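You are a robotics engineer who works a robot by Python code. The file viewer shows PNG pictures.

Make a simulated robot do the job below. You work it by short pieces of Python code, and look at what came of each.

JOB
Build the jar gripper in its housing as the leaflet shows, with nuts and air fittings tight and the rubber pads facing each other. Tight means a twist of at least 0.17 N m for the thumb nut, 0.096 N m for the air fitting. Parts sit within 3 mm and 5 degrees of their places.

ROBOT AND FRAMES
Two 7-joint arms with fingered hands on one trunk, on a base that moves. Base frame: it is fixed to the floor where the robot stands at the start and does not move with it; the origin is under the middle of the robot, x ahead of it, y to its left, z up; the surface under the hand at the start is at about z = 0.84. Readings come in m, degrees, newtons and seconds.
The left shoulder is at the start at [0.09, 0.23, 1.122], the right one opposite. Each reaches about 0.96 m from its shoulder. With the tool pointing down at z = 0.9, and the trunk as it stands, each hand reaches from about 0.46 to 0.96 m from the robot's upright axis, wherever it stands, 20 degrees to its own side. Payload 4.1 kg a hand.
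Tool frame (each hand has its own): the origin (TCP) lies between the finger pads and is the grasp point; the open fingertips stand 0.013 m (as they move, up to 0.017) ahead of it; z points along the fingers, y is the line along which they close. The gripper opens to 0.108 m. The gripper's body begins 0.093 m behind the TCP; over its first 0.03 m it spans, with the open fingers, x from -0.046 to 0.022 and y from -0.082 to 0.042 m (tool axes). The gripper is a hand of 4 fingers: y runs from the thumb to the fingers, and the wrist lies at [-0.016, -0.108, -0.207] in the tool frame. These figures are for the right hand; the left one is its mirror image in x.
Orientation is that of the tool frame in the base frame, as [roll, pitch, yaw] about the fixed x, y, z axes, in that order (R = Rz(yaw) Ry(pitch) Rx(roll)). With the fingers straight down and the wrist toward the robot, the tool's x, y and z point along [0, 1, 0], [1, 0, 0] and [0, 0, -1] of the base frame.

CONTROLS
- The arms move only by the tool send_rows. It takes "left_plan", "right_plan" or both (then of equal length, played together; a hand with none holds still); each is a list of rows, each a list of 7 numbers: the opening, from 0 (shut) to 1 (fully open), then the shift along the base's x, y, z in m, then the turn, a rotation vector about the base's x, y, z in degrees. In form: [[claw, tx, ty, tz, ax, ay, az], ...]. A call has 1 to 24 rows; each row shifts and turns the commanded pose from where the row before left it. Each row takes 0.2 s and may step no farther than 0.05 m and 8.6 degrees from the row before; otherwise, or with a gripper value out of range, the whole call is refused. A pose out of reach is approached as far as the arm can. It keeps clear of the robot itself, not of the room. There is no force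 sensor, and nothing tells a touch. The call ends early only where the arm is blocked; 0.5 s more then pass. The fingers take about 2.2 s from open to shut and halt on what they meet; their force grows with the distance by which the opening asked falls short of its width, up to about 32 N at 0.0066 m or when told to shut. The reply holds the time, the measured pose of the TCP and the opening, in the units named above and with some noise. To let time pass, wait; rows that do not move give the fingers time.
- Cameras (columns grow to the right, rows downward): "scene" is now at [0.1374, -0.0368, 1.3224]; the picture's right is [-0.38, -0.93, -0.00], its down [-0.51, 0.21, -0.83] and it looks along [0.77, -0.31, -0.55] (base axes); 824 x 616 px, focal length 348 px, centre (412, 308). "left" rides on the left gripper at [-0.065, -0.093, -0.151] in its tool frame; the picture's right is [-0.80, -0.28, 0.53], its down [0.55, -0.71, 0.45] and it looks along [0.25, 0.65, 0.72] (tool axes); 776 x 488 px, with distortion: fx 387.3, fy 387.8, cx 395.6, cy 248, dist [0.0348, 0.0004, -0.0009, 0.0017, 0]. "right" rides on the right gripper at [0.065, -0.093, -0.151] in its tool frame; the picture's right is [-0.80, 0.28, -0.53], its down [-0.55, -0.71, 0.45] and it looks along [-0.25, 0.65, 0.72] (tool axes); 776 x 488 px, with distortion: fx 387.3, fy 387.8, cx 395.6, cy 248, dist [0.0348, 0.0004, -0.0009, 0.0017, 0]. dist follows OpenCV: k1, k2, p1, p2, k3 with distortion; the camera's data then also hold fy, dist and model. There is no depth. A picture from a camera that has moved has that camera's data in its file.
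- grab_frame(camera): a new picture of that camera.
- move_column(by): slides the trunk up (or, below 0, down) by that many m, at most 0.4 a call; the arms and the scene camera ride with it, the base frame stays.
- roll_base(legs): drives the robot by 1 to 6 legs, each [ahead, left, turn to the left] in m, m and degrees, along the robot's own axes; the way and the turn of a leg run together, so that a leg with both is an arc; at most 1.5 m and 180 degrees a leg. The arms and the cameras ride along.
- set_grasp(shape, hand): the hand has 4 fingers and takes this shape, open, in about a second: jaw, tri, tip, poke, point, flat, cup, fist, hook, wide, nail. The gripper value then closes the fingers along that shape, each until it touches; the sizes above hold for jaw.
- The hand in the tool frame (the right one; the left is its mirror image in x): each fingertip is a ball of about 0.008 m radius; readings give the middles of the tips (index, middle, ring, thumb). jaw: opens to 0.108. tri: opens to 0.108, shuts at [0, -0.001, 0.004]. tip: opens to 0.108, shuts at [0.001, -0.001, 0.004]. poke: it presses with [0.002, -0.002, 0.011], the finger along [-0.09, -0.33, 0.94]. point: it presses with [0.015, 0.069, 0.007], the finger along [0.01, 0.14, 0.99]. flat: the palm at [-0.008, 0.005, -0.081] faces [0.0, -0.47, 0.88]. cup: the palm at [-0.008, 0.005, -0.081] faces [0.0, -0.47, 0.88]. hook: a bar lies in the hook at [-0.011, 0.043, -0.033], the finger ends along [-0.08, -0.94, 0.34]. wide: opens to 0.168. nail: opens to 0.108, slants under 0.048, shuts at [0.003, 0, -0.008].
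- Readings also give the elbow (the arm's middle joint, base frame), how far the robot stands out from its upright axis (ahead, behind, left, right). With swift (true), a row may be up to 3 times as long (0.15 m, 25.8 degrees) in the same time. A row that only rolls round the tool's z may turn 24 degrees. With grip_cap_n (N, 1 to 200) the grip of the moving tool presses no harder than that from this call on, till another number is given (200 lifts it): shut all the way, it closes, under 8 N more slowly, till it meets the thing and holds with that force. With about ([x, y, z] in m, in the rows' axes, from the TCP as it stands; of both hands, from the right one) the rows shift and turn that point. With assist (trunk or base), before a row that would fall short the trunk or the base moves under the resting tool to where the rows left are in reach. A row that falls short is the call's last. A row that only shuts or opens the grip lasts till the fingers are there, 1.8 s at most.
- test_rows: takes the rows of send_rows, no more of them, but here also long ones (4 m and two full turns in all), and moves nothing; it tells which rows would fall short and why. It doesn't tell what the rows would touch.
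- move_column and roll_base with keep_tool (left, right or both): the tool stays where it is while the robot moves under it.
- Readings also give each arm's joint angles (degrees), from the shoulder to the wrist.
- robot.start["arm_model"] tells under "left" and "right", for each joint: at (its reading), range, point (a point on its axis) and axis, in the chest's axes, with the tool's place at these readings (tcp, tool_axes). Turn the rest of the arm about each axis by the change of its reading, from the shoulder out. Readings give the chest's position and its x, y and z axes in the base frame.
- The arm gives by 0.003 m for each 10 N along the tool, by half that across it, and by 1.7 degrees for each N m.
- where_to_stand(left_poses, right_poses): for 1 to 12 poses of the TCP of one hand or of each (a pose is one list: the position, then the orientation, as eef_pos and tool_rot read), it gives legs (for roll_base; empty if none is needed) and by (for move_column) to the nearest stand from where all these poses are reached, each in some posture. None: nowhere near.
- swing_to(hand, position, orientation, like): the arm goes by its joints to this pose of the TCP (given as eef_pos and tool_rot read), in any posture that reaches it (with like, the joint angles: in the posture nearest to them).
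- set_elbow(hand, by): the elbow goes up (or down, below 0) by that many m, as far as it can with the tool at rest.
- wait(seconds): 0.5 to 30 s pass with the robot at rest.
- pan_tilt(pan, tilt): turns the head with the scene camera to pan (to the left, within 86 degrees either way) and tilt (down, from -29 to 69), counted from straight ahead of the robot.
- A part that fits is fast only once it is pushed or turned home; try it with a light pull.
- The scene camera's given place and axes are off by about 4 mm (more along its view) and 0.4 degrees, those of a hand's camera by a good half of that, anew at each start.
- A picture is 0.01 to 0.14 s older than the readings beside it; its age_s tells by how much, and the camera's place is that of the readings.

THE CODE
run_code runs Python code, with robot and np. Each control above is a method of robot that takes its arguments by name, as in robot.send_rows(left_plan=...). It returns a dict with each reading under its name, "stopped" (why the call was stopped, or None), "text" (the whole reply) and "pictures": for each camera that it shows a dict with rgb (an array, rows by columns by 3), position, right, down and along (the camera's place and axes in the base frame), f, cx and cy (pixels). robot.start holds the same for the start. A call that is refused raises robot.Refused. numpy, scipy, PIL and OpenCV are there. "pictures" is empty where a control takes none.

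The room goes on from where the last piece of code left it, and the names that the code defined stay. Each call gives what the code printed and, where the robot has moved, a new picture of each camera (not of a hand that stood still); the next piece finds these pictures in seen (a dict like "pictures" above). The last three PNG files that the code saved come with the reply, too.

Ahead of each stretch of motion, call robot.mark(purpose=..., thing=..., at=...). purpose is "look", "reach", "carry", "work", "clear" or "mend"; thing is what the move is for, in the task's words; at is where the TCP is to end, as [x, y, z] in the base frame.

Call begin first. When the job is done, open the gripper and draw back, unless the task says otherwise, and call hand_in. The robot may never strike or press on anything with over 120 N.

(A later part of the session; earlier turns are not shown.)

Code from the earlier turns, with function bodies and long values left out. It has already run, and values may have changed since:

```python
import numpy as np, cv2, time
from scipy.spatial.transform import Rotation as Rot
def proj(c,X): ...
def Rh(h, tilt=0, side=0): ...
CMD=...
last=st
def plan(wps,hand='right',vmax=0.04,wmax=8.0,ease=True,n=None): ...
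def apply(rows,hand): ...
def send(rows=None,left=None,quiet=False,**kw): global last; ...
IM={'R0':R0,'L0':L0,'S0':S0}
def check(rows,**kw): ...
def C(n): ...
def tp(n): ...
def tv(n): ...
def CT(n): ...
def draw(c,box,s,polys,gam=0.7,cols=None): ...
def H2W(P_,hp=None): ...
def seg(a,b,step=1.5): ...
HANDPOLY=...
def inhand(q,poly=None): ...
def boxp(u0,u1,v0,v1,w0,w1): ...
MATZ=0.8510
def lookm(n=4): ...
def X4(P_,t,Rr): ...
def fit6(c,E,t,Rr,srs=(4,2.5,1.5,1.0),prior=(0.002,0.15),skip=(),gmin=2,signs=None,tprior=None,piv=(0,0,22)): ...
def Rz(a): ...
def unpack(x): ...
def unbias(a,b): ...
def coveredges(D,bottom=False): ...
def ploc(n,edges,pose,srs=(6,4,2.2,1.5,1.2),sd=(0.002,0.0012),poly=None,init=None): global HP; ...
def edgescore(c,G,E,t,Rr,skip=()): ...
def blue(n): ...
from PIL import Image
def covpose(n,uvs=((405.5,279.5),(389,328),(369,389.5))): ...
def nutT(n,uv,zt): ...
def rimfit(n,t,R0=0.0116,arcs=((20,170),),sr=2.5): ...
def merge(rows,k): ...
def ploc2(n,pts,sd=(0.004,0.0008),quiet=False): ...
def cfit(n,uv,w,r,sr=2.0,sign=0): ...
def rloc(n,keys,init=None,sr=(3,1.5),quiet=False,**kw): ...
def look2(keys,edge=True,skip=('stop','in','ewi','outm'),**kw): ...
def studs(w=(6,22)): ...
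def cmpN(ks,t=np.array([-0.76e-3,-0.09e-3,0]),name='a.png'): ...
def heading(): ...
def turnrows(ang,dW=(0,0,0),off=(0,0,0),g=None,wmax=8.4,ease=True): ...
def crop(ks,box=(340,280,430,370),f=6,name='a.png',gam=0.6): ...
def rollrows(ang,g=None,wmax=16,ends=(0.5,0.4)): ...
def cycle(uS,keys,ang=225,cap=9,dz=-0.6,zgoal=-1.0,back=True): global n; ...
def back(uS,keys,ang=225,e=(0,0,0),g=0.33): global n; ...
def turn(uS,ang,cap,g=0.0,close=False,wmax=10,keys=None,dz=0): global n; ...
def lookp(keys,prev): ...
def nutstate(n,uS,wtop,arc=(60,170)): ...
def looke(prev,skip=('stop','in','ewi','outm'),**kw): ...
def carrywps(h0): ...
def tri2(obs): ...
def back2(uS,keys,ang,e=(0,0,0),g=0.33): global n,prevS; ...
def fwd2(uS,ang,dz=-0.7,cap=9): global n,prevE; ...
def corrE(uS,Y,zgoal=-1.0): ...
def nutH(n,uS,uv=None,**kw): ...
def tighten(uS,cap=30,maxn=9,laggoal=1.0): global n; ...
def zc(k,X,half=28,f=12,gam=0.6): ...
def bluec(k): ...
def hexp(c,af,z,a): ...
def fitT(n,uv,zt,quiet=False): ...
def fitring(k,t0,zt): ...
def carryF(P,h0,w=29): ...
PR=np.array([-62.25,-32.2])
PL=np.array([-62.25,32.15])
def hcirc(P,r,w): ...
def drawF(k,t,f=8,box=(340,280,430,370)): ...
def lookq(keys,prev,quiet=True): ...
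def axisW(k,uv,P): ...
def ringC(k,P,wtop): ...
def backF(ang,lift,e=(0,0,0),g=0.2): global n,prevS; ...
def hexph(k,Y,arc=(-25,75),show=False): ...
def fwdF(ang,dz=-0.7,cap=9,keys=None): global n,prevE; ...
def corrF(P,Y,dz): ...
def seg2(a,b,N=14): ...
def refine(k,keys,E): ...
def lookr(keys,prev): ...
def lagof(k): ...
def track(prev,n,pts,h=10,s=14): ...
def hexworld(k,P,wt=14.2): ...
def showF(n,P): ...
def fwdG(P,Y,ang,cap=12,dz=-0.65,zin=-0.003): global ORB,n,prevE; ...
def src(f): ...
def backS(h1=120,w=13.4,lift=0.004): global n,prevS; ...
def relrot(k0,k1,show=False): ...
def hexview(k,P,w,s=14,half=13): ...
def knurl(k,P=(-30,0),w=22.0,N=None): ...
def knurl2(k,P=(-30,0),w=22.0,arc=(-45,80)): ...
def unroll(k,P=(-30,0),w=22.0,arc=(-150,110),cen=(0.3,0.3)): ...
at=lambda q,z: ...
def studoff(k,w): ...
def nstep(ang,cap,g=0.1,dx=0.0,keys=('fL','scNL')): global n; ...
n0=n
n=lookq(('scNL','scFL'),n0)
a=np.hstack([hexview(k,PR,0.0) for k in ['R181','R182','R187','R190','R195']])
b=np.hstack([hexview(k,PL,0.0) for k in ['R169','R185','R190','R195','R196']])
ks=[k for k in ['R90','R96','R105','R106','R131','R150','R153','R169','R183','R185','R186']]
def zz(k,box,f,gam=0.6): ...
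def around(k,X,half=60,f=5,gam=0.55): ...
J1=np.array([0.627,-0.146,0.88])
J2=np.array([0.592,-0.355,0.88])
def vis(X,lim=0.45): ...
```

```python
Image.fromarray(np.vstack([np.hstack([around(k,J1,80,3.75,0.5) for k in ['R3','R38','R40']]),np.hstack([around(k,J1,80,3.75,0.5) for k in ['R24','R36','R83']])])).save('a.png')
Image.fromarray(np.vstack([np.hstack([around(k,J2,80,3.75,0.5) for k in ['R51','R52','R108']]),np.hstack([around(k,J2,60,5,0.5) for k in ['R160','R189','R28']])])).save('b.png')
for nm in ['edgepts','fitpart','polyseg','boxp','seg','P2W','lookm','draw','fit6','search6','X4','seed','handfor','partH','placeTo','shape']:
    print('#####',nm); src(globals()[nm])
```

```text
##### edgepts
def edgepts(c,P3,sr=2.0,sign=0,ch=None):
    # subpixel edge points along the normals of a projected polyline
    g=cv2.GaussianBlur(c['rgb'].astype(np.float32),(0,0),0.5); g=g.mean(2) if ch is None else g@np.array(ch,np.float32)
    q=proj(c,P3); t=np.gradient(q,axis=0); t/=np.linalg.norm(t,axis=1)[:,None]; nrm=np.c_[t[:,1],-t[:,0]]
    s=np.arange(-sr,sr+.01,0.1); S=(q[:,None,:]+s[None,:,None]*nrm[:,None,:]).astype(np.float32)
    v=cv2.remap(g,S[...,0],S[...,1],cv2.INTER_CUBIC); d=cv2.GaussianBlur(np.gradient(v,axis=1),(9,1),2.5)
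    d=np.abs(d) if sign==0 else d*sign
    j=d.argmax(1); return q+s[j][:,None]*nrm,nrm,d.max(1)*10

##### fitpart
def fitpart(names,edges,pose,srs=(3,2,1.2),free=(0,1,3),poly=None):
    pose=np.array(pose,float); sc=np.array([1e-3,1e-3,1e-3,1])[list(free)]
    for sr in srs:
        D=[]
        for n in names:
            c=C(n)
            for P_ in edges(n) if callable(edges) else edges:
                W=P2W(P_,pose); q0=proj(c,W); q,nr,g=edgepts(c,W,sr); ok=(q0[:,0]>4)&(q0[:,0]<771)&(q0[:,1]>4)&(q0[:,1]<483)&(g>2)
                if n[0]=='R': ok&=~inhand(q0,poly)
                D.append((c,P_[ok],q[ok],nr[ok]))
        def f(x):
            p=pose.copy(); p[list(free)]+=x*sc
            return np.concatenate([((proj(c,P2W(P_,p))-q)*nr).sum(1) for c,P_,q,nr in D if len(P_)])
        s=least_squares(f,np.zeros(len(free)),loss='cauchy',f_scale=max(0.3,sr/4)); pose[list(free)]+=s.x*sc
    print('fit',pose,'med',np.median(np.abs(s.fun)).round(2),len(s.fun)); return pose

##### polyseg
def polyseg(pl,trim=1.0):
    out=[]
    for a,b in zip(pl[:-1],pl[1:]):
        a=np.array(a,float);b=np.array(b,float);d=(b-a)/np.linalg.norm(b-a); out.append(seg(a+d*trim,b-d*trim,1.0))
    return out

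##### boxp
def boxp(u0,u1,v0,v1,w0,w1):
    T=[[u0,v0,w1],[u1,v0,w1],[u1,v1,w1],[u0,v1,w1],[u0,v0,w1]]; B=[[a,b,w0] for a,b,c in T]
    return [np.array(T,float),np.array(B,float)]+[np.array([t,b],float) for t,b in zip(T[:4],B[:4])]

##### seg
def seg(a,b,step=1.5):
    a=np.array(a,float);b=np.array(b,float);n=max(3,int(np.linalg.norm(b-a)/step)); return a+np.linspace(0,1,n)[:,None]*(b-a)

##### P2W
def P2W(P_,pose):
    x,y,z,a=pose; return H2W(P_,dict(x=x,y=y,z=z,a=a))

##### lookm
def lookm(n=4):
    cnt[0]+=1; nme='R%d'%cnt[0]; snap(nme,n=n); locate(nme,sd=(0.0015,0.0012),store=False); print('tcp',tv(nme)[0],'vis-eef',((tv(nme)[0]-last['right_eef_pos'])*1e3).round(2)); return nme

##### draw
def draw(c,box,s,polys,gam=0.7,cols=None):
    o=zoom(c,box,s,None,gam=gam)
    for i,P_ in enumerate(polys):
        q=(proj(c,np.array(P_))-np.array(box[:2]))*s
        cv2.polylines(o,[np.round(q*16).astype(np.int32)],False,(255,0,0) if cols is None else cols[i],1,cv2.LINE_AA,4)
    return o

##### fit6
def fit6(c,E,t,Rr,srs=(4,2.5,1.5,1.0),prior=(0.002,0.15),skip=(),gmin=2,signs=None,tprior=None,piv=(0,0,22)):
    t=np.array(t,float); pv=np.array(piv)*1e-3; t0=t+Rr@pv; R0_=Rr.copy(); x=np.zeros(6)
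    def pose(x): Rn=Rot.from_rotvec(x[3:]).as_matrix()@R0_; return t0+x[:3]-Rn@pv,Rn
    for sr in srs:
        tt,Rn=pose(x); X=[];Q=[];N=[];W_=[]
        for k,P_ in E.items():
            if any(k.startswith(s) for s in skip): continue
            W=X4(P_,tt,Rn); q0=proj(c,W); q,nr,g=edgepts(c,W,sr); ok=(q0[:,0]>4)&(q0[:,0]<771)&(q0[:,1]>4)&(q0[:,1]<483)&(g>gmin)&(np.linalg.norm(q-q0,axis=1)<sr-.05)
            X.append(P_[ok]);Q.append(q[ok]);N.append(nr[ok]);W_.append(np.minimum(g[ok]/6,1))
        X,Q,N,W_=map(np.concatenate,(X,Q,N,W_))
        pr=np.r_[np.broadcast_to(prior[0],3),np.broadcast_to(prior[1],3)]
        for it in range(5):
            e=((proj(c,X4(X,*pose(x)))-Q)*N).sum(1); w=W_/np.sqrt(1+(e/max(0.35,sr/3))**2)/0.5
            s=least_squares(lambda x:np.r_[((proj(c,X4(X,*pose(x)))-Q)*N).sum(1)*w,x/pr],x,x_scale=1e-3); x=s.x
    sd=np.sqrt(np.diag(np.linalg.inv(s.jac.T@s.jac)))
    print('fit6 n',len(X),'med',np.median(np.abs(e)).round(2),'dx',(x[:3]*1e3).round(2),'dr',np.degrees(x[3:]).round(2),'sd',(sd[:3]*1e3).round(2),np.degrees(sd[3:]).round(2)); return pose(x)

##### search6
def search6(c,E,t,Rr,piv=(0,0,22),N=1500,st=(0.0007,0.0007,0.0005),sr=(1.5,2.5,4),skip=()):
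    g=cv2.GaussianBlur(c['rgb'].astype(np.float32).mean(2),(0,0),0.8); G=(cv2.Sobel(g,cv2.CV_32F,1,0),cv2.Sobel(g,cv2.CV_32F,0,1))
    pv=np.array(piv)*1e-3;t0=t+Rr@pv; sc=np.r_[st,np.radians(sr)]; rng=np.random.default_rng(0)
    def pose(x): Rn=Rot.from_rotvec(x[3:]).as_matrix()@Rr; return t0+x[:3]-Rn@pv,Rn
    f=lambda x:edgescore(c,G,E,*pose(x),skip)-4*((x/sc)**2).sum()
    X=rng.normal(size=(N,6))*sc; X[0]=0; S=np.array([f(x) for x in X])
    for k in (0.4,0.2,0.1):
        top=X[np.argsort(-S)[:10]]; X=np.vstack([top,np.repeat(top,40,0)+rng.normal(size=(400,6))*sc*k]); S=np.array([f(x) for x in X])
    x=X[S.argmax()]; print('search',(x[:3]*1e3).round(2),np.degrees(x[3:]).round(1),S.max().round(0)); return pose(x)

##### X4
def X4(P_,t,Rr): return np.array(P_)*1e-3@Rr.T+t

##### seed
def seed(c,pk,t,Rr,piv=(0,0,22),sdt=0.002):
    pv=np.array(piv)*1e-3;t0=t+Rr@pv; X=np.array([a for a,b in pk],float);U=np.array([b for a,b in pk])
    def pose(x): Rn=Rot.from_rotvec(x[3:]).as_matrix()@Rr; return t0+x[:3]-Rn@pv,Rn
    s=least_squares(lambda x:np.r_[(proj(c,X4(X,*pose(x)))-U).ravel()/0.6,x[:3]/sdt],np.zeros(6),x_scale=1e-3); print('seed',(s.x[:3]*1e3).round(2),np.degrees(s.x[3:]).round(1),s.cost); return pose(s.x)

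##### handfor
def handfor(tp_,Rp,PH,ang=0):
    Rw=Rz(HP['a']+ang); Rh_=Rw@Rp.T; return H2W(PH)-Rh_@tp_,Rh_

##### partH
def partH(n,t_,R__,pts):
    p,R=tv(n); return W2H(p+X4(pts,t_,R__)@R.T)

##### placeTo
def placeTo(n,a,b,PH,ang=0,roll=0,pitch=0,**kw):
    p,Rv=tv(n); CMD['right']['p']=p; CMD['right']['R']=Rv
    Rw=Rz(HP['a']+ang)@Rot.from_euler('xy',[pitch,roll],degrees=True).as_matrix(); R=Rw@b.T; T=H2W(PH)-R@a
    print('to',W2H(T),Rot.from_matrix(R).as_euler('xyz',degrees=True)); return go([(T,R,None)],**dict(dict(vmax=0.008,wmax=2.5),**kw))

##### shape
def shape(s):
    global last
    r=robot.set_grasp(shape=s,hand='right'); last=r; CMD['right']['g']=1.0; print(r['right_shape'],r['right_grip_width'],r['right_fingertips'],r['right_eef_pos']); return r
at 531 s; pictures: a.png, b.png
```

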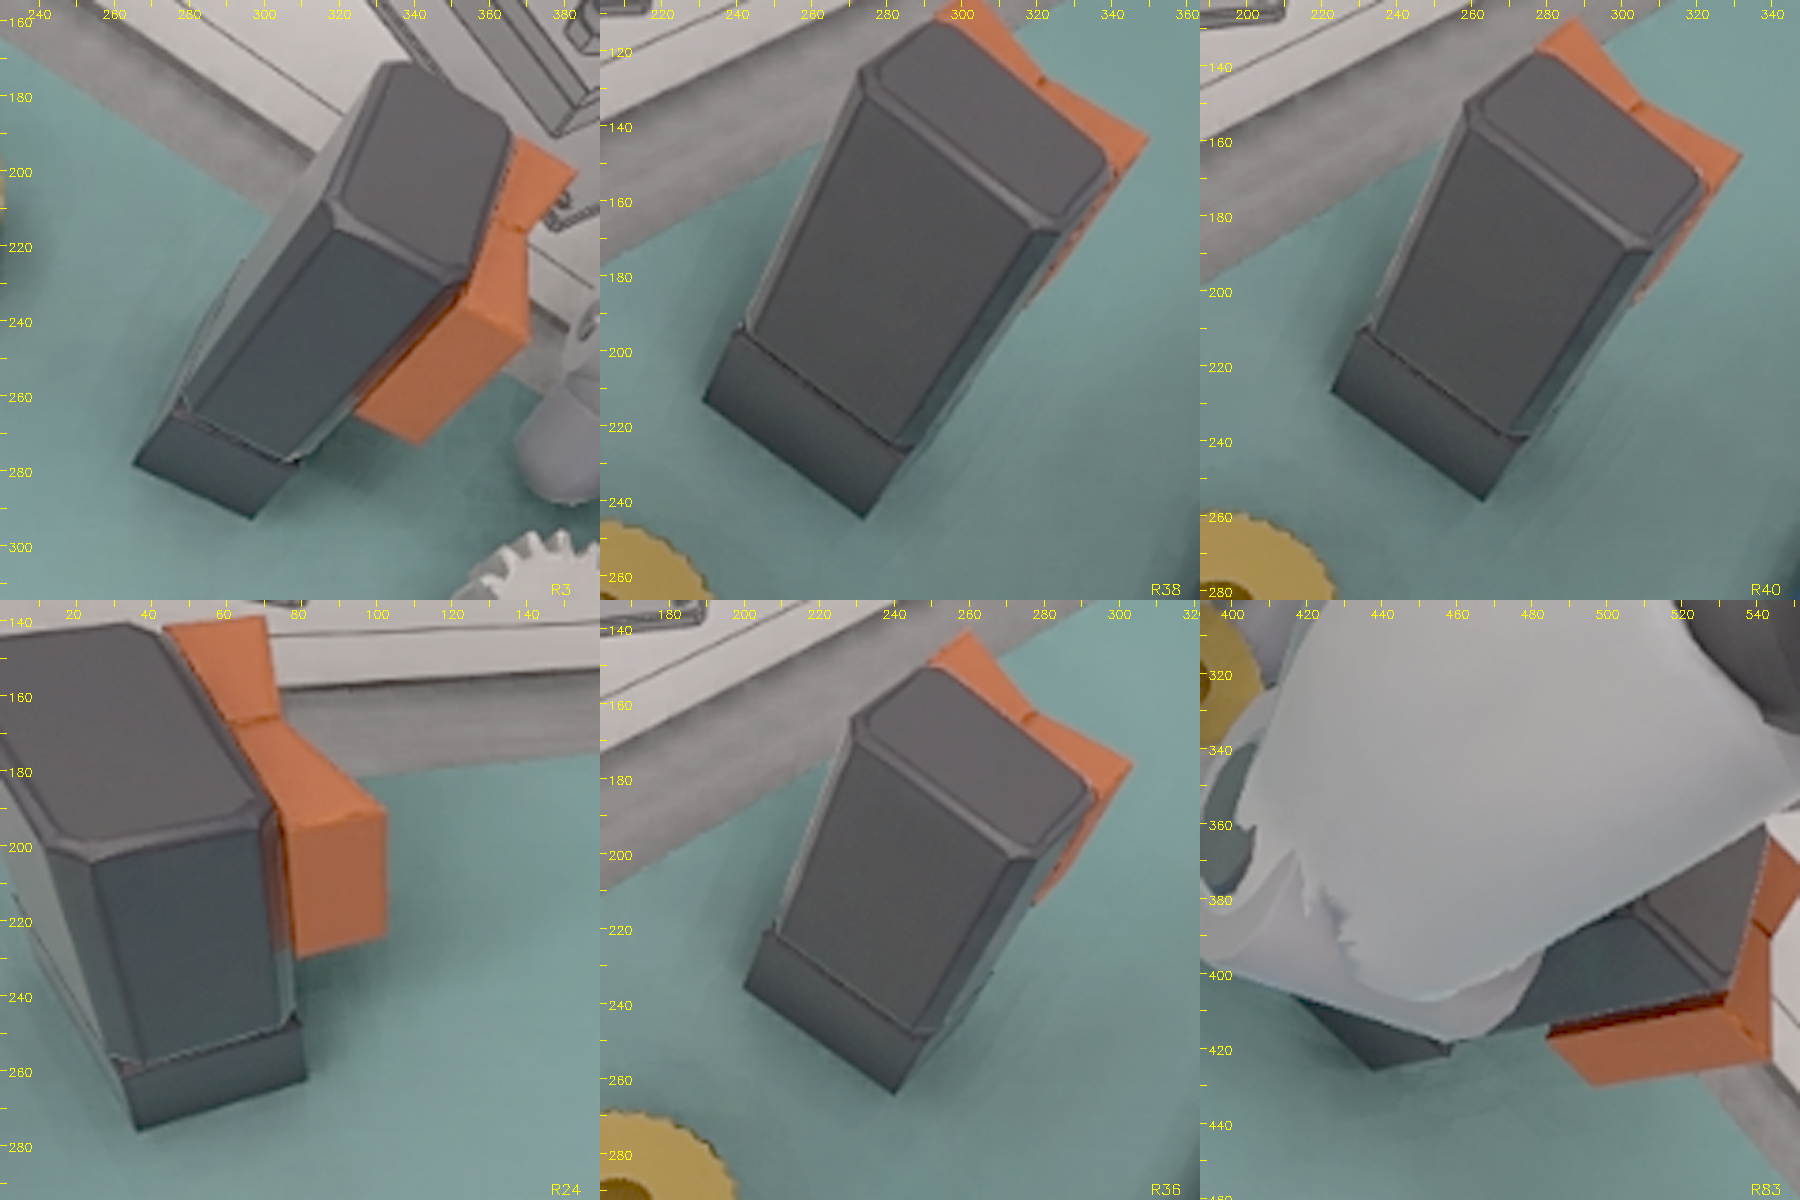

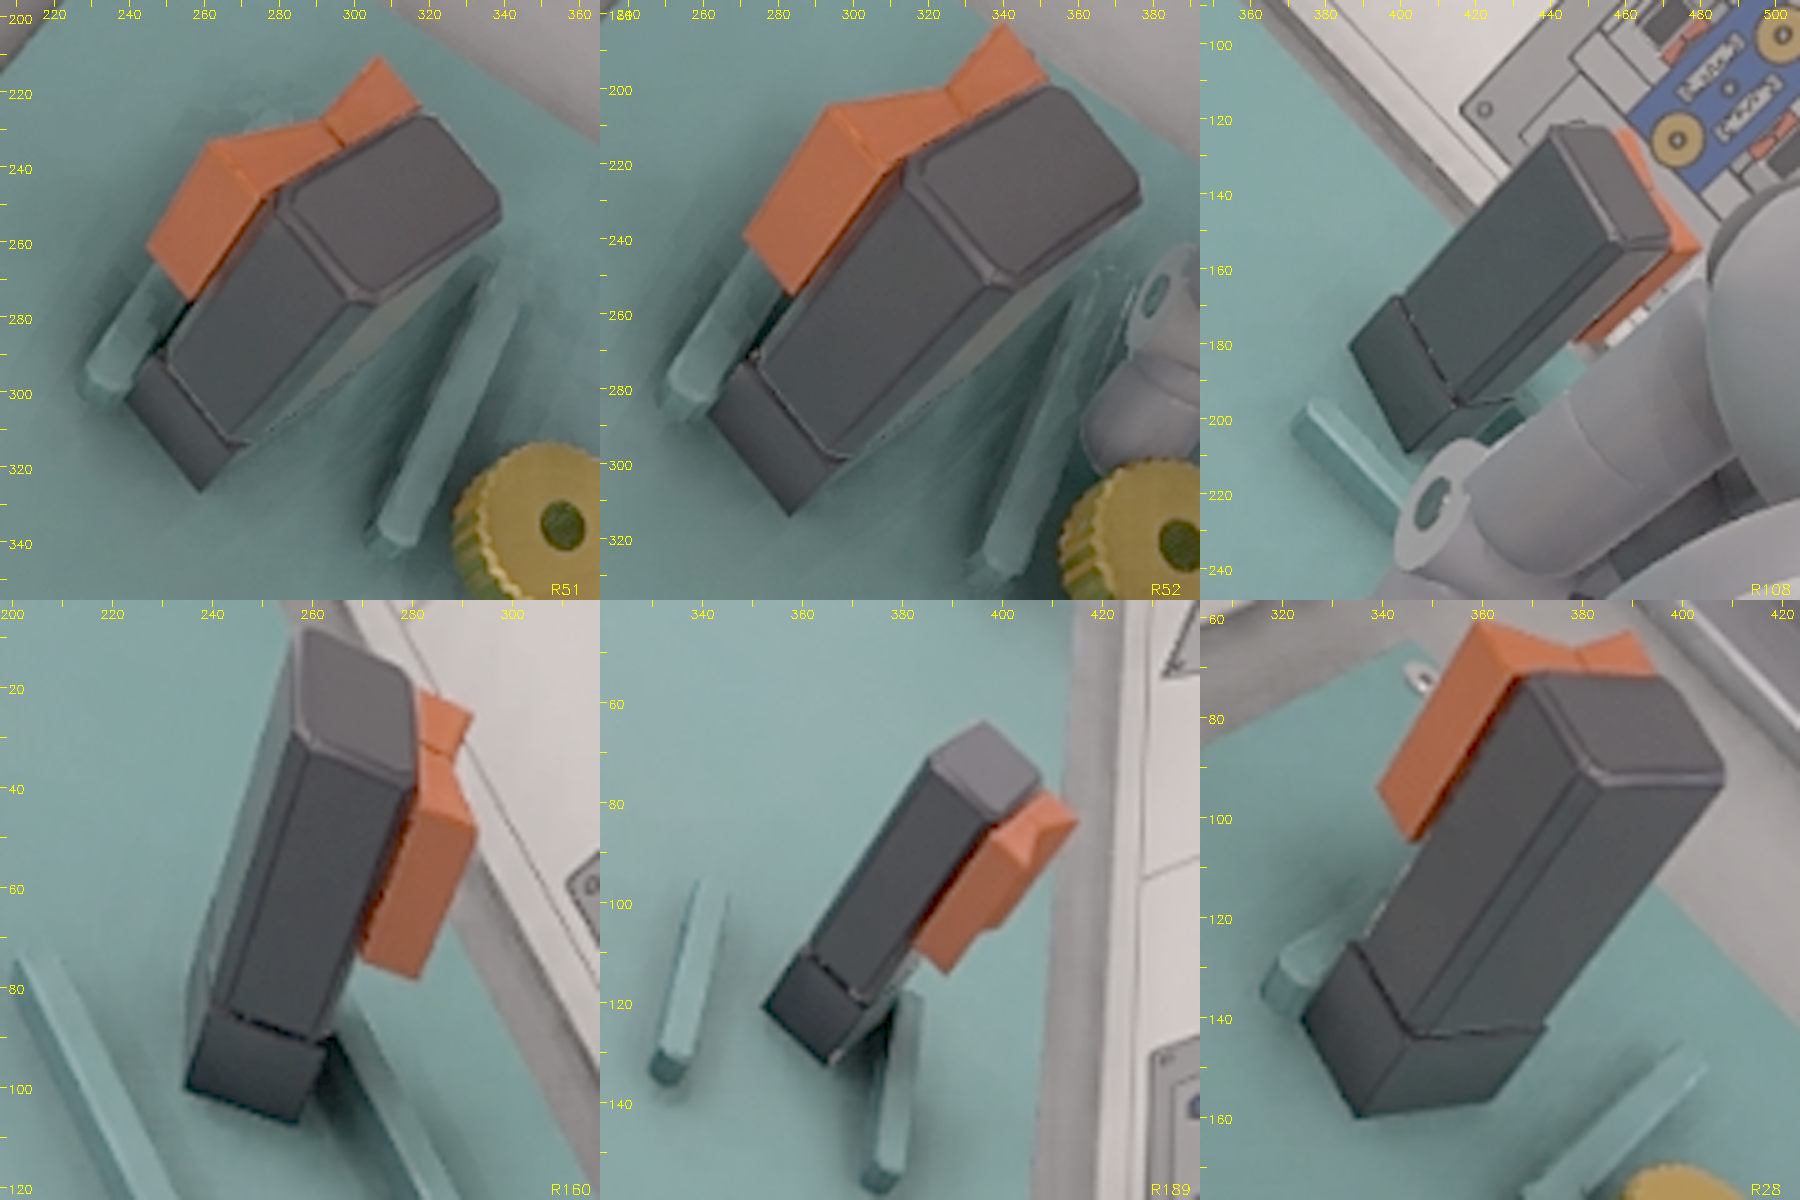

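```python
from scipy.optimize import least_squares
def m2p(k,X,half,f,col,row,m):
    q=proj(C(k),np.array(X)[None])[0]; x0=int(np.clip(q[0]-half,0,776-2*half)); y0=int(np.clip(q[1]-half,0,488-2*half))
    return np.array([x0+(m[0]-col*600+.5)/f-.5,y0+(m[1]-row*600+.5)/f-.5])
PK={
'R3':(0,80,3.75,0,0,[('b',-1,-1,0,133,463),('b',1,-1,0,252,518),('b',-1,-1,1,175,407),('b',1,-1,1,299,464),('p',0,-1,0,353,414),('p',1,-1,0,418,445),('p',1,-1,1,529,338),('p',1,1,1,578,173),('v',0,0,1,528,230)]),
'R38':(0,80,3.75,1,0,[('b',-1,1,0,702,401),('b',-1,-1,0,863,518),('b',-1,1,1,738,327),('b',-1,-1,1,905,452),('p',1,-1,1,1150,139),('v',0,0,1,1046,76)]),
'R40':(0,80,3.75,2,0,[('b',-1,1,0,1330,390),('b',-1,-1,0,1483,500),('b',-1,1,1,1362,327),('p',1,-1,1,1743,155),('p',1,1,1,1574,17),('v',0,0,1,1642,102)]),
'R24':(0,80,3.75,0,1,[('b',-1,-1,0,136,1131),('b',1,-1,0,308,1079),('b',1,-1,1,298,1017),('p',0,-1,0,297,959),('p',1,-1,0,386,934),('p',1,-1,1,386,811),('p',1,1,1,266,615),('v',0,0,1,277,717)]),
'R36':(0,80,3.75,1,1,[('b',-1,1,0,744,986),('b',-1,-1,0,894,1094),('b',-1,1,1,768,928),('p',1,-1,1,1134,764),('p',1,1,1,969,631),('v',0,0,1,1036,712)]),
'R51':(1,80,3.75,0,0,[('b',1,1,0,124,401),('b',-1,1,0,200,492),('b',1,1,1,155,354),('b',-1,1,1,238,447),('p',0,1,0,195,302),('p',1,1,0,146,246),('p',1,1,1,211,142),('p',1,-1,1,379,57),('v',0,0,1,323,121)]),
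'R52':(1,80,3.75,1,0,[('b',1,1,0,707,412),('b',-1,1,0,790,516),('b',1,1,1,745,358),('p',0,1,0,794,296),('p',1,1,0,742,237),('p',1,1,1,829,105),('p',1,-1,1,1004,23),('v',0,0,1,946,88)]),
'R108':(1,80,3.75,2,0,[('b',-1,1,0,1349,347),('b',-1,-1,0,1410,453),('b',-1,1,1,1395,296),('b',-1,-1,1,1456,405),('p',1,-1,1,1701,248)]),
'R160':(1,60,5,0,1,[('b',-1,-1,0,185,1086),('b',1,-1,0,297,1124),('b',1,-1,1,327,1045),('p',0,-1,0,361,961),('p',1,-1,0,418,980),('p',1,-1,1,477,829),('p',1,1,1,473,713)]),
'R28':(1,60,5,2,1,[('b',1,1,0,1300,1021),('b',-1,1,0,1360,1117),('b',-1,-1,0,1492,1100),('b',1,1,1,1354,941),('b',-1,1,1,1412,1037),('b',-1,-1,1,1547,1026),('p',1,1,0,1376,789),('p',0,1,0,1413,843),('p',1,1,1,1480,620),('p',1,-1,1,1632,631)])}
OB=[(k,v[0],[(o[:4],m2p(k,[J1,J2][v[0]],v[1],v[2],v[3],v[4],o[4:])) for o in v[5]]) for k,v in PK.items()]
def jpt(s,g):
    A,B,hb,x0,x1,Bp,z0,z1,xv=g
    if s[0]=='b': return [s[1]*A,s[2]*B,s[3]*hb]
    if s[0]=='p': return [x1 if s[1] else x0,s[2]*Bp,z1 if s[3] else z0]
    return [xv,0,z1]
def res(x):
    g=x[:9]; out=[]
    for i,(k,j,ob) in enumerate(OB):
        ps=x[9+3*j:12+3*j]; d=x[15+3*i:18+3*i]
        X=np.array([jpt(s,g) for s,_ in ob])*1e-3@Rz(ps[2]).T+[ps[0]*1e-3,ps[1]*1e-3,MATZ]+d*1e-3
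        out+=[((proj(C(k),X)-np.array([u for _,u in ob]))/0.4).ravel(),d/(0.6 if k not in('R160','R108') else 1.5)]
    return np.concatenate(out)
x0=np.r_[8,11,13,7.5,15,11,28,54,11,627,-146,-88,592,-355,-29,np.zeros(3*len(OB))]
s=least_squares(res,x0,loss='soft_l1'); JG=s.x[:9]; print(JG.round(2),s.x[9:15].round(2),np.median(np.abs(s.fun))); print(s.x[15:].reshape(-1,3).round(1))
JP=[np.array([s.x[9]*1e-3,s.x[10]*1e-3,MATZ,s.x[11]]),np.array([s.x[12]*1e-3,s.x[13]*1e-3,MATZ,s.x[14]])]; JD=dict(zip(PK,s.x[15:].reshape(-1,3)))
```

```text
[ 7.78 11.68 16.    7.81 15.77 11.88 31.81 57.15 12.09] [ 627.21 -147.47  -88.69  591.33 -353.7   -28.95] 0.5225389534374834
[[-0.1 -0.   0.2]
 [ 1.3  0.6 -0.7]
 [ 0.1 -0.2 -0.4]
 [-0.2 -0.1  0.3]
 [-0.3 -0.1 -0.3]
 [-0.  -0.2  0.4]
 [-0.3  0.3  1.1]
 [ 1.5 -0.7 -0.8]
 [ 0.5  0.7 -0.1]
 [ 0.  -0.   0.1]]
at 531 s; pictures: none, as the robot has not moved
```

```python
A_,B_,HB=7.8,11.7,16.0
def jawpolys(H=59.3,ch=2.3):
    oc=lambda z,s=0:np.array([(A_-s,B_-ch-s*.4,z),(A_-ch-s*.4,B_-s,z),(-A_+ch+s*.4,B_-s,z),(-A_+s,B_-ch-s*.4,z),(-A_+s,-B_+ch+s*.4,z),(-A_+ch+s*.4,-B_+s,z),(A_-ch-s*.4,-B_+s,z),(A_-s,-B_+ch+s*.4,z),(A_-s,B_-ch-s*.4,z)],float)
    pd=lambda z:np.array([(7.8,11.9,z),(15.8,11.9,z),(12.1,0,z),(15.8,-11.9,z),(7.8,-11.9,z)],float)
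    return boxp(-A_,A_,-B_,B_,0,HB)+[oc(H-1),oc(H,1),pd(57.15),pd(31.8)]+[np.array([a,b]) for a,b in zip(oc(HB)[:8],oc(H-1)[:8])]+[np.array([a,b]) for a,b in zip(pd(31.8),pd(57.15))]
def jdraw(k,j,d=(0,0,0),half=75,s=4,**kw):
    ps=JP[j]; c=C(k); q=proj(c,(ps[:3]+[0,0,0.032])[None])[0]; x0=int(np.clip(q[0]-half,0,776-2*half)); y0=int(np.clip(q[1]-half,0,488-2*half))
    return draw(c,(x0,y0,x0+2*half,y0+2*half),s,[P_*1e-3@Rz(ps[3]).T+ps[:3]+np.array(d)*1e-3 for P_ in jawpolys(**kw)],gam=0.5)
Image.fromarray(np.hstack([jdraw(k,j,JD[k]) for k,j in [('R3',0),('R40',0),('R51',1)]])).save('a.png')
def longrows(wps):
    rows=[];p=CMD['right']['p'];R=CMD['right']['R']
    for q,h in wps:
        Rn=Rh(h); rows.append([0.4,*map(float,np.array(q)-p),*map(float,Rot.from_matrix(Rn@R.T).as_rotvec(degrees=True))]); p=np.array(q);R=Rn
    return rows
j2=JP[1][:3]; j1=JP[0][:3]; U=lambda z:np.array([0,0,z])
print(robot.test_rows(right_plan=longrows([(CMD['right']['p']+U(0.03),-6),(j2+U(0.1),-29),(j2+U(0.049),-29),(j2+U(0.14),-29),(H2W((0,-39,85)),85),(H2W((0,-39,50)),85),(H2W((0,-39,85)),85),(j1+U(0.14),91),(j1+U(0.049),91),(j1+U(0.14),91),(H2W((0,40,85)),85),(H2W((0,40,50)),85)]))['text'])
```

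```text
every row is in reach
right fingertips at the last pose, as now bent (base frame): [[0.599, -0.52, 0.952], [0.617, -0.521, 0.952], [0.632, -0.558, 1.016], [0.606, -0.575, 0.953]]
at 531 s; pictures: scene, a.png
```

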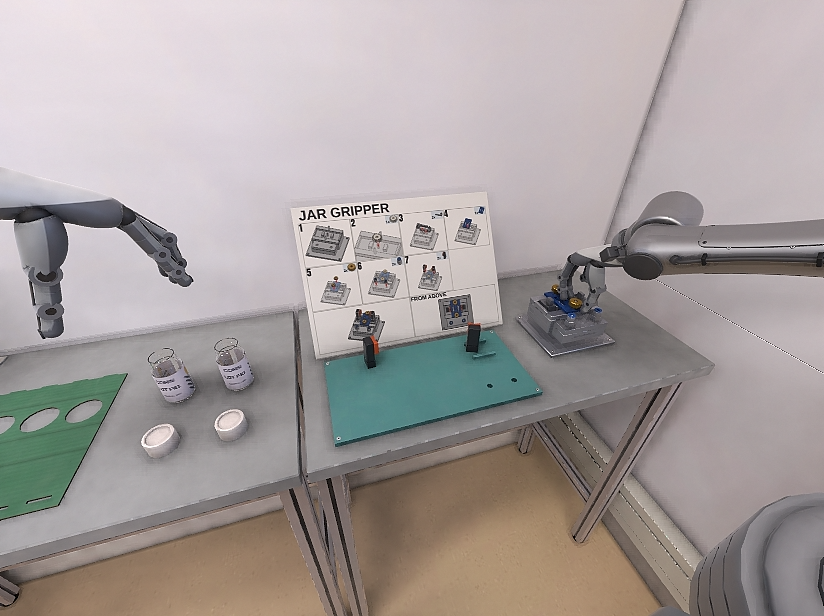

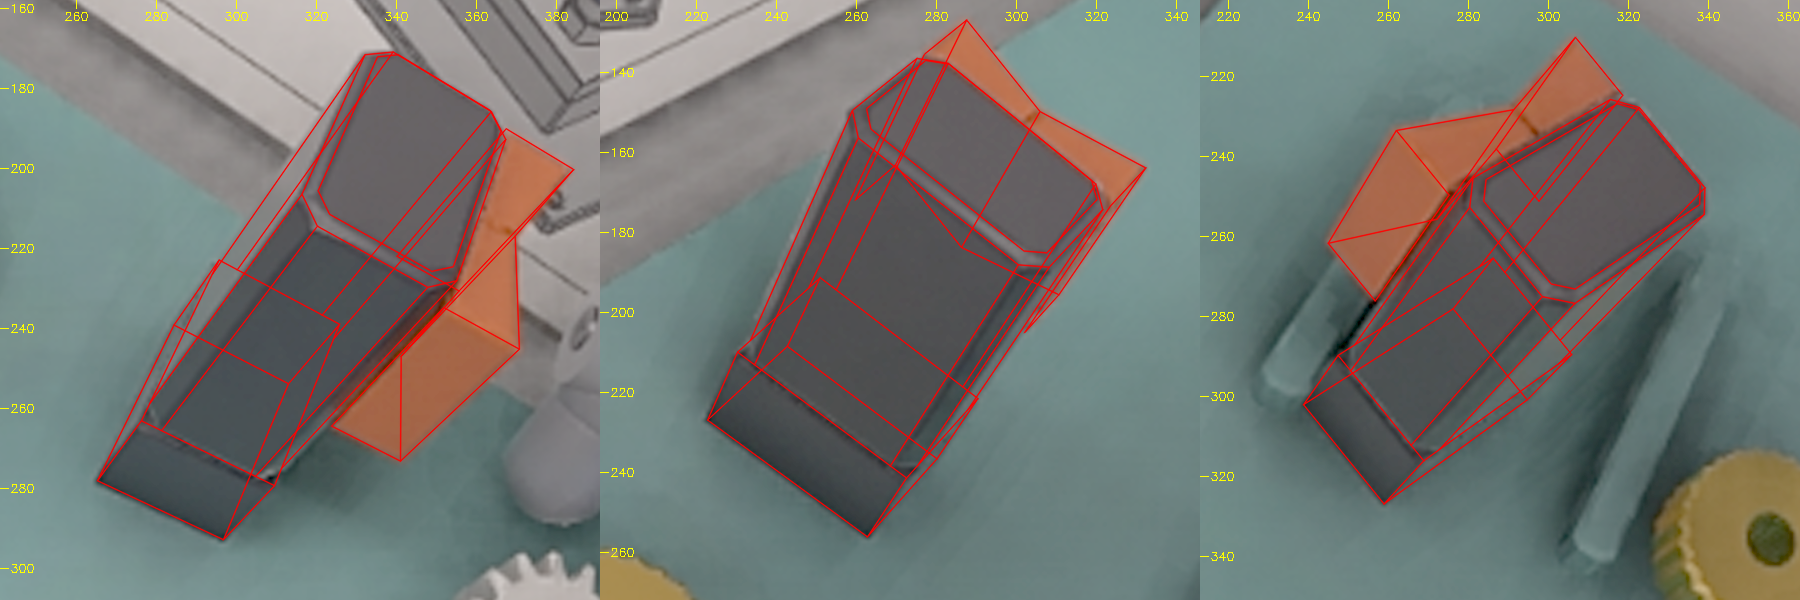

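```python
def hdraw(k,polys,cen,half=40,s=7.5,gam=0.55):
    c=C(k); q=proj(c,H2W(cen)[None])[0]; x0=int(np.clip(q[0]-half,0,776-2*half)); y0=int(np.clip(q[1]-half,0,488-2*half))
    o=np.ascontiguousarray(draw(c,(x0,y0,x0+2*half,y0+2*half),s,[H2W(P_) for P_ in polys],gam=gam)); cv2.putText(o,k,(o.shape[1]-50,o.shape[0]-6),0,0.5,(255,255,0),1); return o
def pegp(u,v,wt=18,wb=3.5,a=7,b=4): return boxp(u-a,u+a,v-b,v+b,wb,wt)
Image.fromarray(np.vstack([np.hstack([hdraw(k,pegp(0,40)[:1],(0,40,10),s=7) for k in ['R185','R186','R196']]),np.hstack([hdraw(k,pegp(0,-39)[:1],(0,-39,10),s=7) for k in ['R187','R189','R186']])])).save('a.png')
```

```text
at 531 s; pictures: a.png
```

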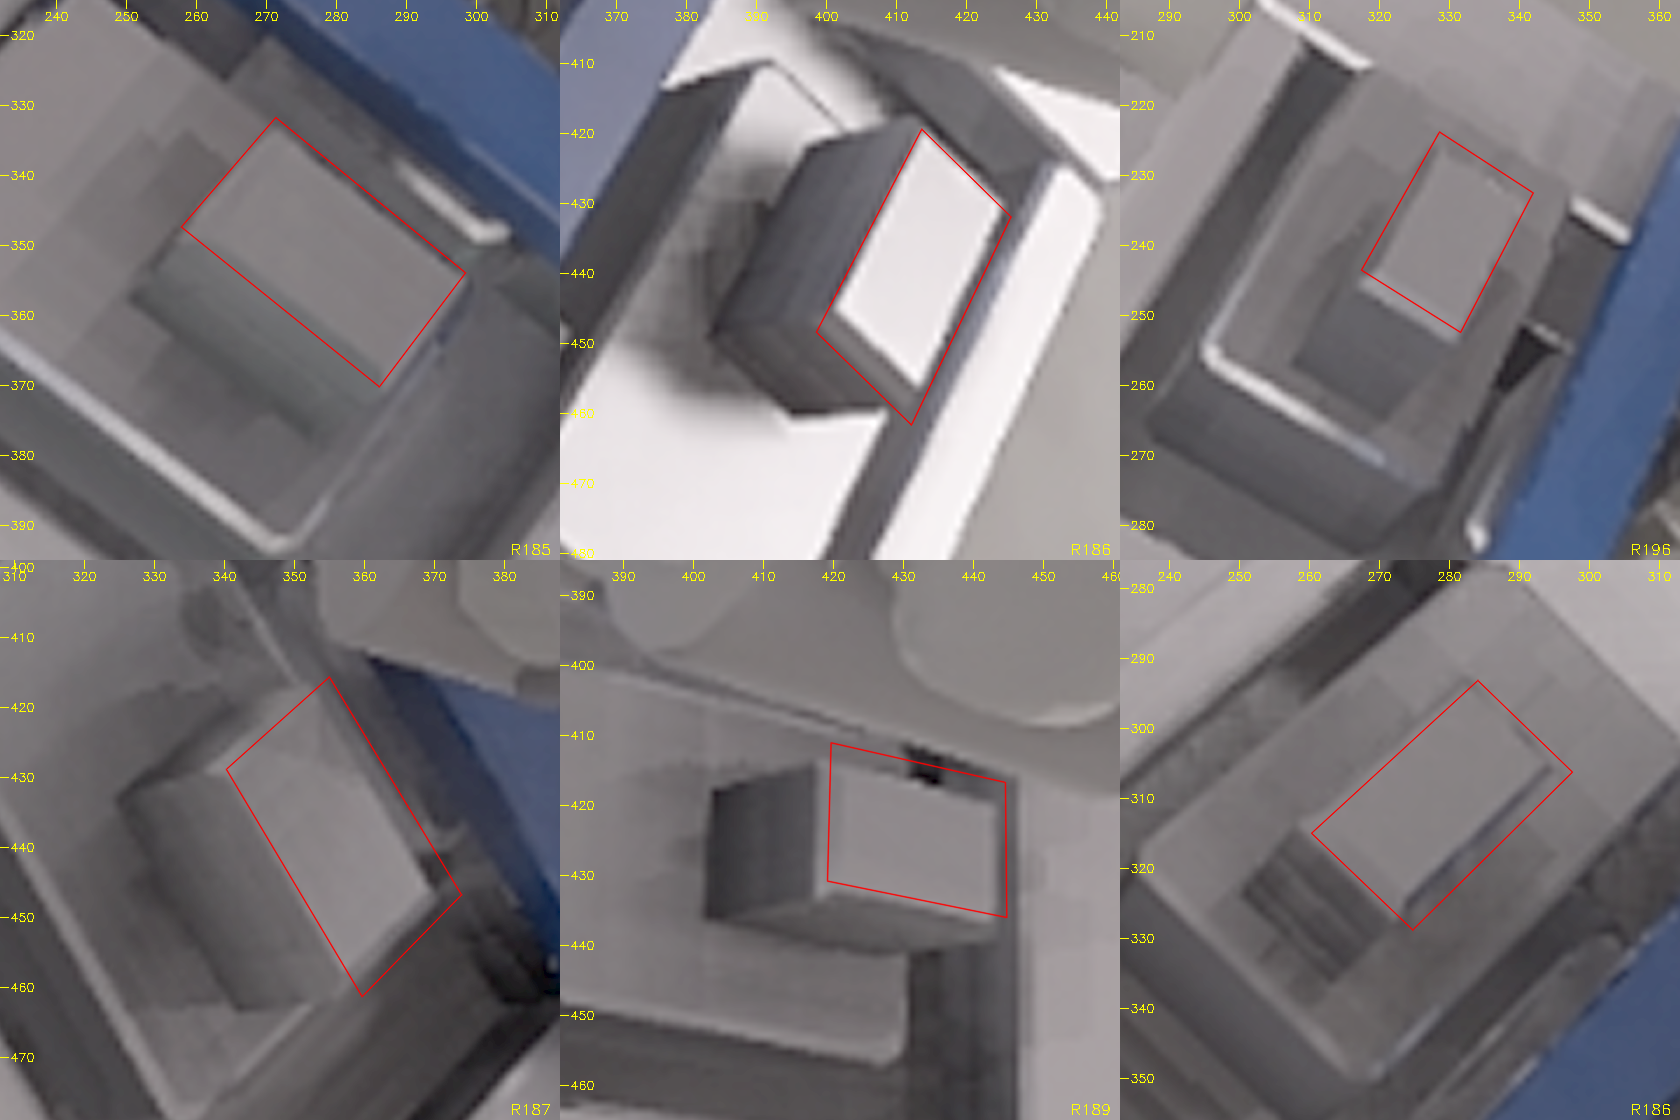

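```python
def jw(j,x,y,z): return JP[j][:3]+Rz(JP[j][3])@np.array([x,y,z])*1e-3
p=tv(n)[0]; CMD['right']['p']=p
tg=jw(1,3.6,0,49); hj=JP[1][3]
robot.mark(purpose='reach',thing='jaw',at=[float(x) for x in tg])
zt=0.950; at=lambda q,z:np.array([q[0],q[1],z])
wps=[(p+U(0.018),Rh(-6),0.35),(at(p+(tg-p)*0.06,zt),Rh(-8),0.36),(at(p+(tg-p)*0.5,zt+0.002),Rh(-18),0.38),(at(p+(tg-p)*0.93,zt-0.008),Rh(hj+1),0.38),(at(tg,0.926),Rh(hj),0.38),(tg+U(0.008),Rh(hj),0.38)]
r1=plan(wps[:2],vmax=0.013,ease=False); 
sv=dict(CMD['right']); apply(r1,'right'); r2=plan(wps[2:4],vmax=0.042,ease=False); apply(r2,'right'); r3=plan(wps[4:],vmax=0.014); CMD['right']=sv
rows=r1+r2+r3; print(len(rows),np.round(np.linalg.norm(np.array(rows)[:,1:4],axis=1)*1e3)); assert check(rows)
send(rows,grip_cap_n=9)
n=lookm(5)
Image.fromarray(jdraw(n,1,half=70,s=7)).save('a.png'); print(last['right_fingertips'])
```

```text
13 [11.  9. 11. 40. 40. 40. 40. 40.  7. 11. 10.  8.  4.]
t 534.6 stop None pos [ 0.5961 -0.3573  0.9081] err mm [ 1.6 -1.9  0.1] rot err [ 0.2 -0.1  0. ] w 0.0401 q [97.1, 84.3, -110.3, 131.2, 50.7, -68.6, 108.0] elb [0.2659, -0.5538, 1.2284]
R197 n 7 [] rms 0.06 tcp raw [ 0.5953 -0.3557  0.9078] vis-raw mm [-0.52 -1.39  0.75] rot [ 0.01  0.03 -0.03]
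tcp [ 0.5948 -0.3571  0.9085] vis-eef [-1.27  0.19  0.4 ]
[[0.009, 0.0263, 0.0038], [-0.0102, 0.028, 0.0034], [-0.0271, -0.0084, -0.0599], [-0.0026, -0.0279, 0.0027]]
at 535 s; pictures: scene, right, a.png
```

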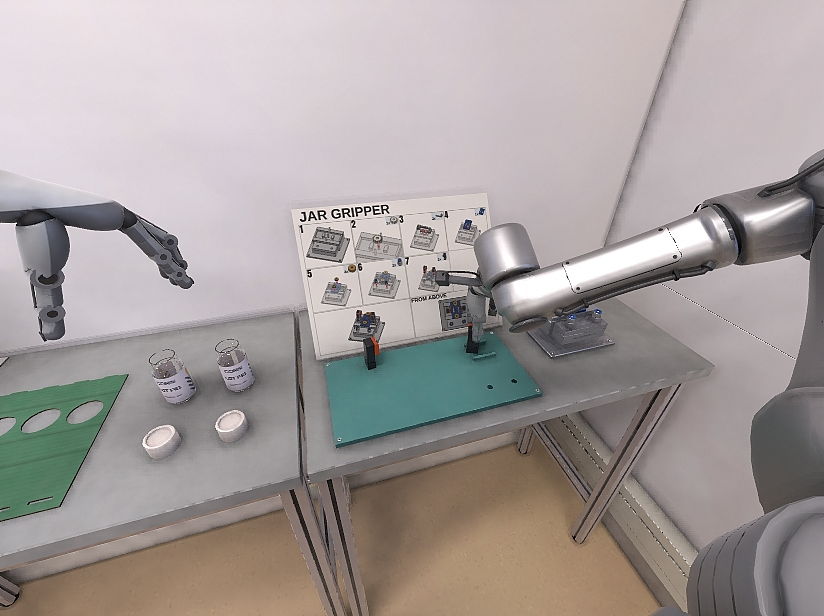

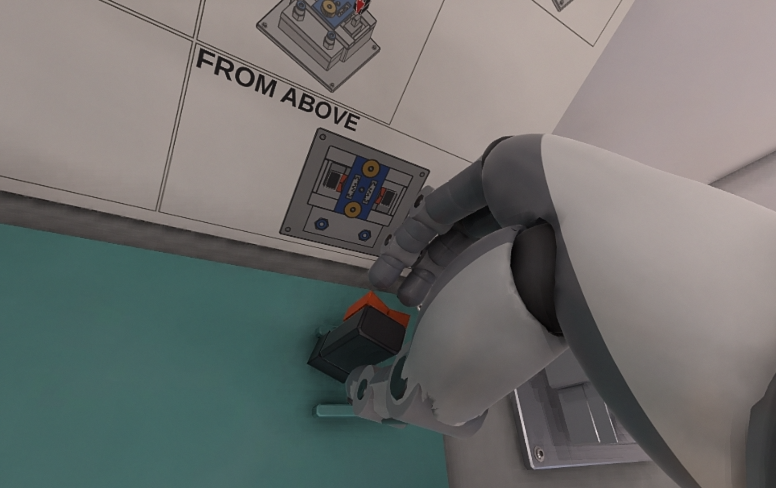

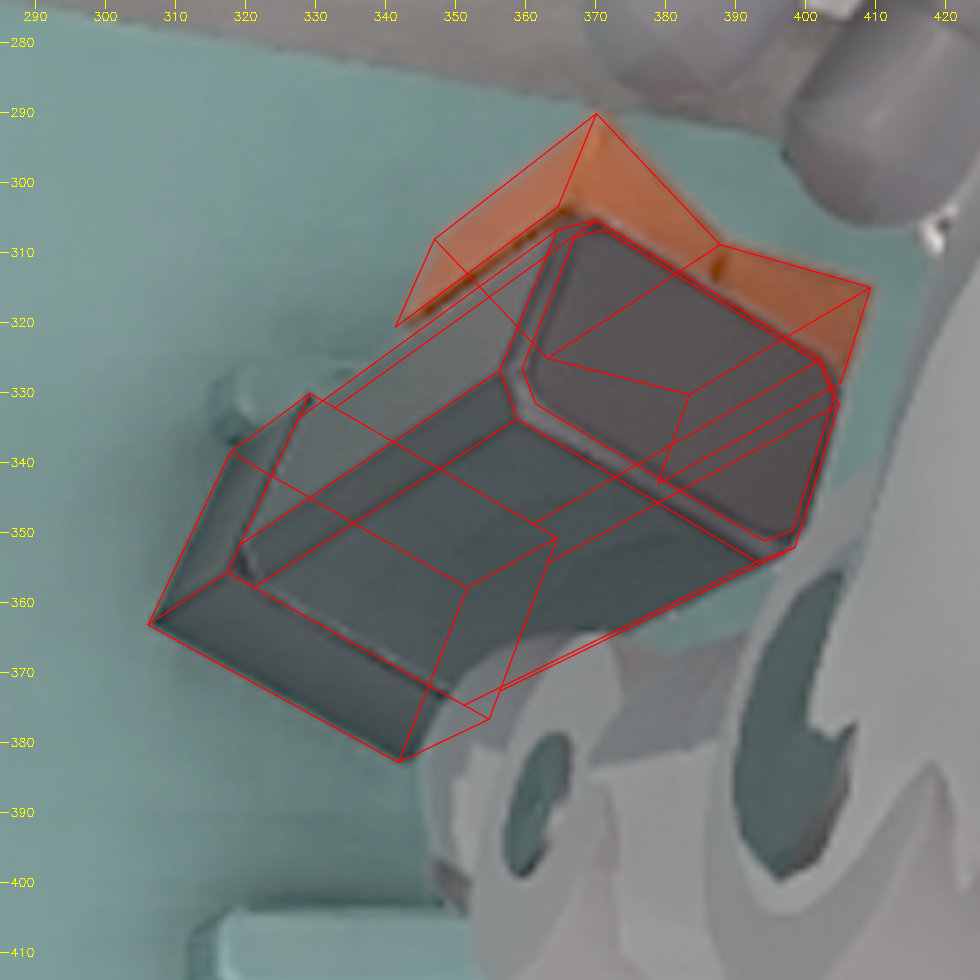

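```python
def S_(a,b,t=1.0):
    a=np.array(a,float);b=np.array(b,float);d=(b-a)/np.linalg.norm(b-a); return seg(a+d*t,b-d*t,1.0)
EJ2={'bback':S_((-A_,B_,0),(-A_,-2,0)),'bback2':S_((-A_,-2,0),(-A_,-B_+1,0)),'bside':S_((A_,B_,0),(-A_,B_,0)),'bfv':S_((A_,B_,0),(A_,B_,16)),
 'bline':S_((-A_,B_,16),(-A_,0,16)),'bline2':S_((-A_,B_,16),(A_,B_,16),2),
 'pb':S_((7.8,11.9,31.8),(15.8,11.9,31.8)),'pv':S_((15.8,11.9,31.8),(15.8,11.9,46)),'pv2':S_((15.8,11.9,46),(15.8,11.9,57.15)),
 'pt1':S_((15.8,11.9,57.15),(12.1,0,57.15)),'pt2':S_((15.8,-11.9,57.15),(12.1,0,57.15)),'pt3':S_((15.8,-11.9,57.15),(7.8,-11.9,57.15)),
 'tf':S_((A_,9.4,58.6),(A_,-9.4,58.6)),'tr':S_((5.5,-B_+.5,59),(-5.5,-B_+.5,59)),'tv':S_((-A_,-9.4,42),(-A_,-9.4,58))}
def jaw_in_tool(k,j):
    p,Rv=tv(k); return Rv.T@(JP[j][:3]-p),Rv.T@Rz(JP[j][3])
def jshow(k,t,Rr,box=(290,275,430,415),s=6,extra=()):
    return draw(CT(k),box,s,[X4(P_,t,Rr) for P_ in jawpolys()]+list(extra),gam=0.5)
t,Rr=jaw_in_tool(n,1)
t1,R1=fit6(CT(n),EJ2,t,Rr,srs=(2,1.2,1.0),prior=((0.001,0.001,0.0004),(0.002,0.002,0.02)),piv=(0,0,30))
print('tcp in jaw',(-R1.T@t1*1e3).round(2),'prior',(-Rr.T@t*1e3).round(2)); print(Rot.from_matrix(R1).as_euler('xyz',degrees=True))
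EREF=(n,t1,R1)
p,Rv=tv(n); CMD['right']['p']=p
e=np.array([3.6,0.2,49.3])*1e-3+R1.T@t1; d=Rv@R1@e; d[:2]*=0.85; print(e*1e3)
send([[0.33,*map(float,d*0.6),0,0,0],[0.3,*map(float,d*0.4),0,0,0]],grip_cap_n=9)
n=lookm(5); t,Rr=jaw_in_tool(n,1)
t1,R1=fit6(CT(n),EJ2,t,Rr,srs=(2,1.2,1.0),prior=((0.001,0.001,0.0004),(0.002,0.002,0.02)),piv=(0,0,30),skip=('bback2','pt','tv'))
print('tcp in jaw',(-R1.T@t1*1e3).round(2),'prior',(-Rr.T@t*1e3).round(2),last['right_fingertips']); print(Rot.from_matrix(R1).as_euler('xyz',degrees=True))
Image.fromarray(jshow(n,t1,R1)).save('a.png')
```

```text
fit6 n 139 med 0.15 dx [-0.16 -0.13 -0.43] dr [-0.07  0.15 -0.21] sd [0.09 0.13 0.25] [0.09 0.09 0.29]
tcp in jaw [ 4.87 -1.09 57.07] prior [ 4.71 -1.29 57.5 ]
[179.9573  -0.0082  89.7064]
[-1.2733  1.2852 -7.7698]
t 535.5 stop None pos [ 0.5948 -0.3541  0.899 ] err mm [ 0.4  1.5 -1.7] rot err [ 0.2 -0.1  0. ] w 0.0349 q [96.0, 83.8, -110.4, 131.2, 49.4, -68.4, 109.0] elb [0.2716, -0.5507, 1.2277]
R198 n 6 [] rms 0.06 tcp raw [ 0.5944 -0.3547  0.8989] vis-raw mm [-0.01 -0.82  1.07] rot [ 0.01  0.02 -0.01]
tcp [ 0.5944 -0.3555  0.9   ] vis-eef [-0.38 -1.41  0.96]
fit6 n 94 med 0.1 dx [-0.14  0.17 -0.02] dr [ 0.02 -0.03 -0.12] sd [0.1  0.17 0.3 ] [0.1  0.1  0.39]
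tcp in jaw [ 3.41  0.03 48.95] prior [ 3.58 -0.09 48.96] [[0.0092, 0.0255, 0.0034], [-0.0109, 0.025, 0.0038], [-0.0271, -0.0084, -0.0599], [-0.0021, -0.0249, 0.0032]]
[179.8455   0.0037  89.8091]
at 535 s; pictures: scene, right, a.png
```

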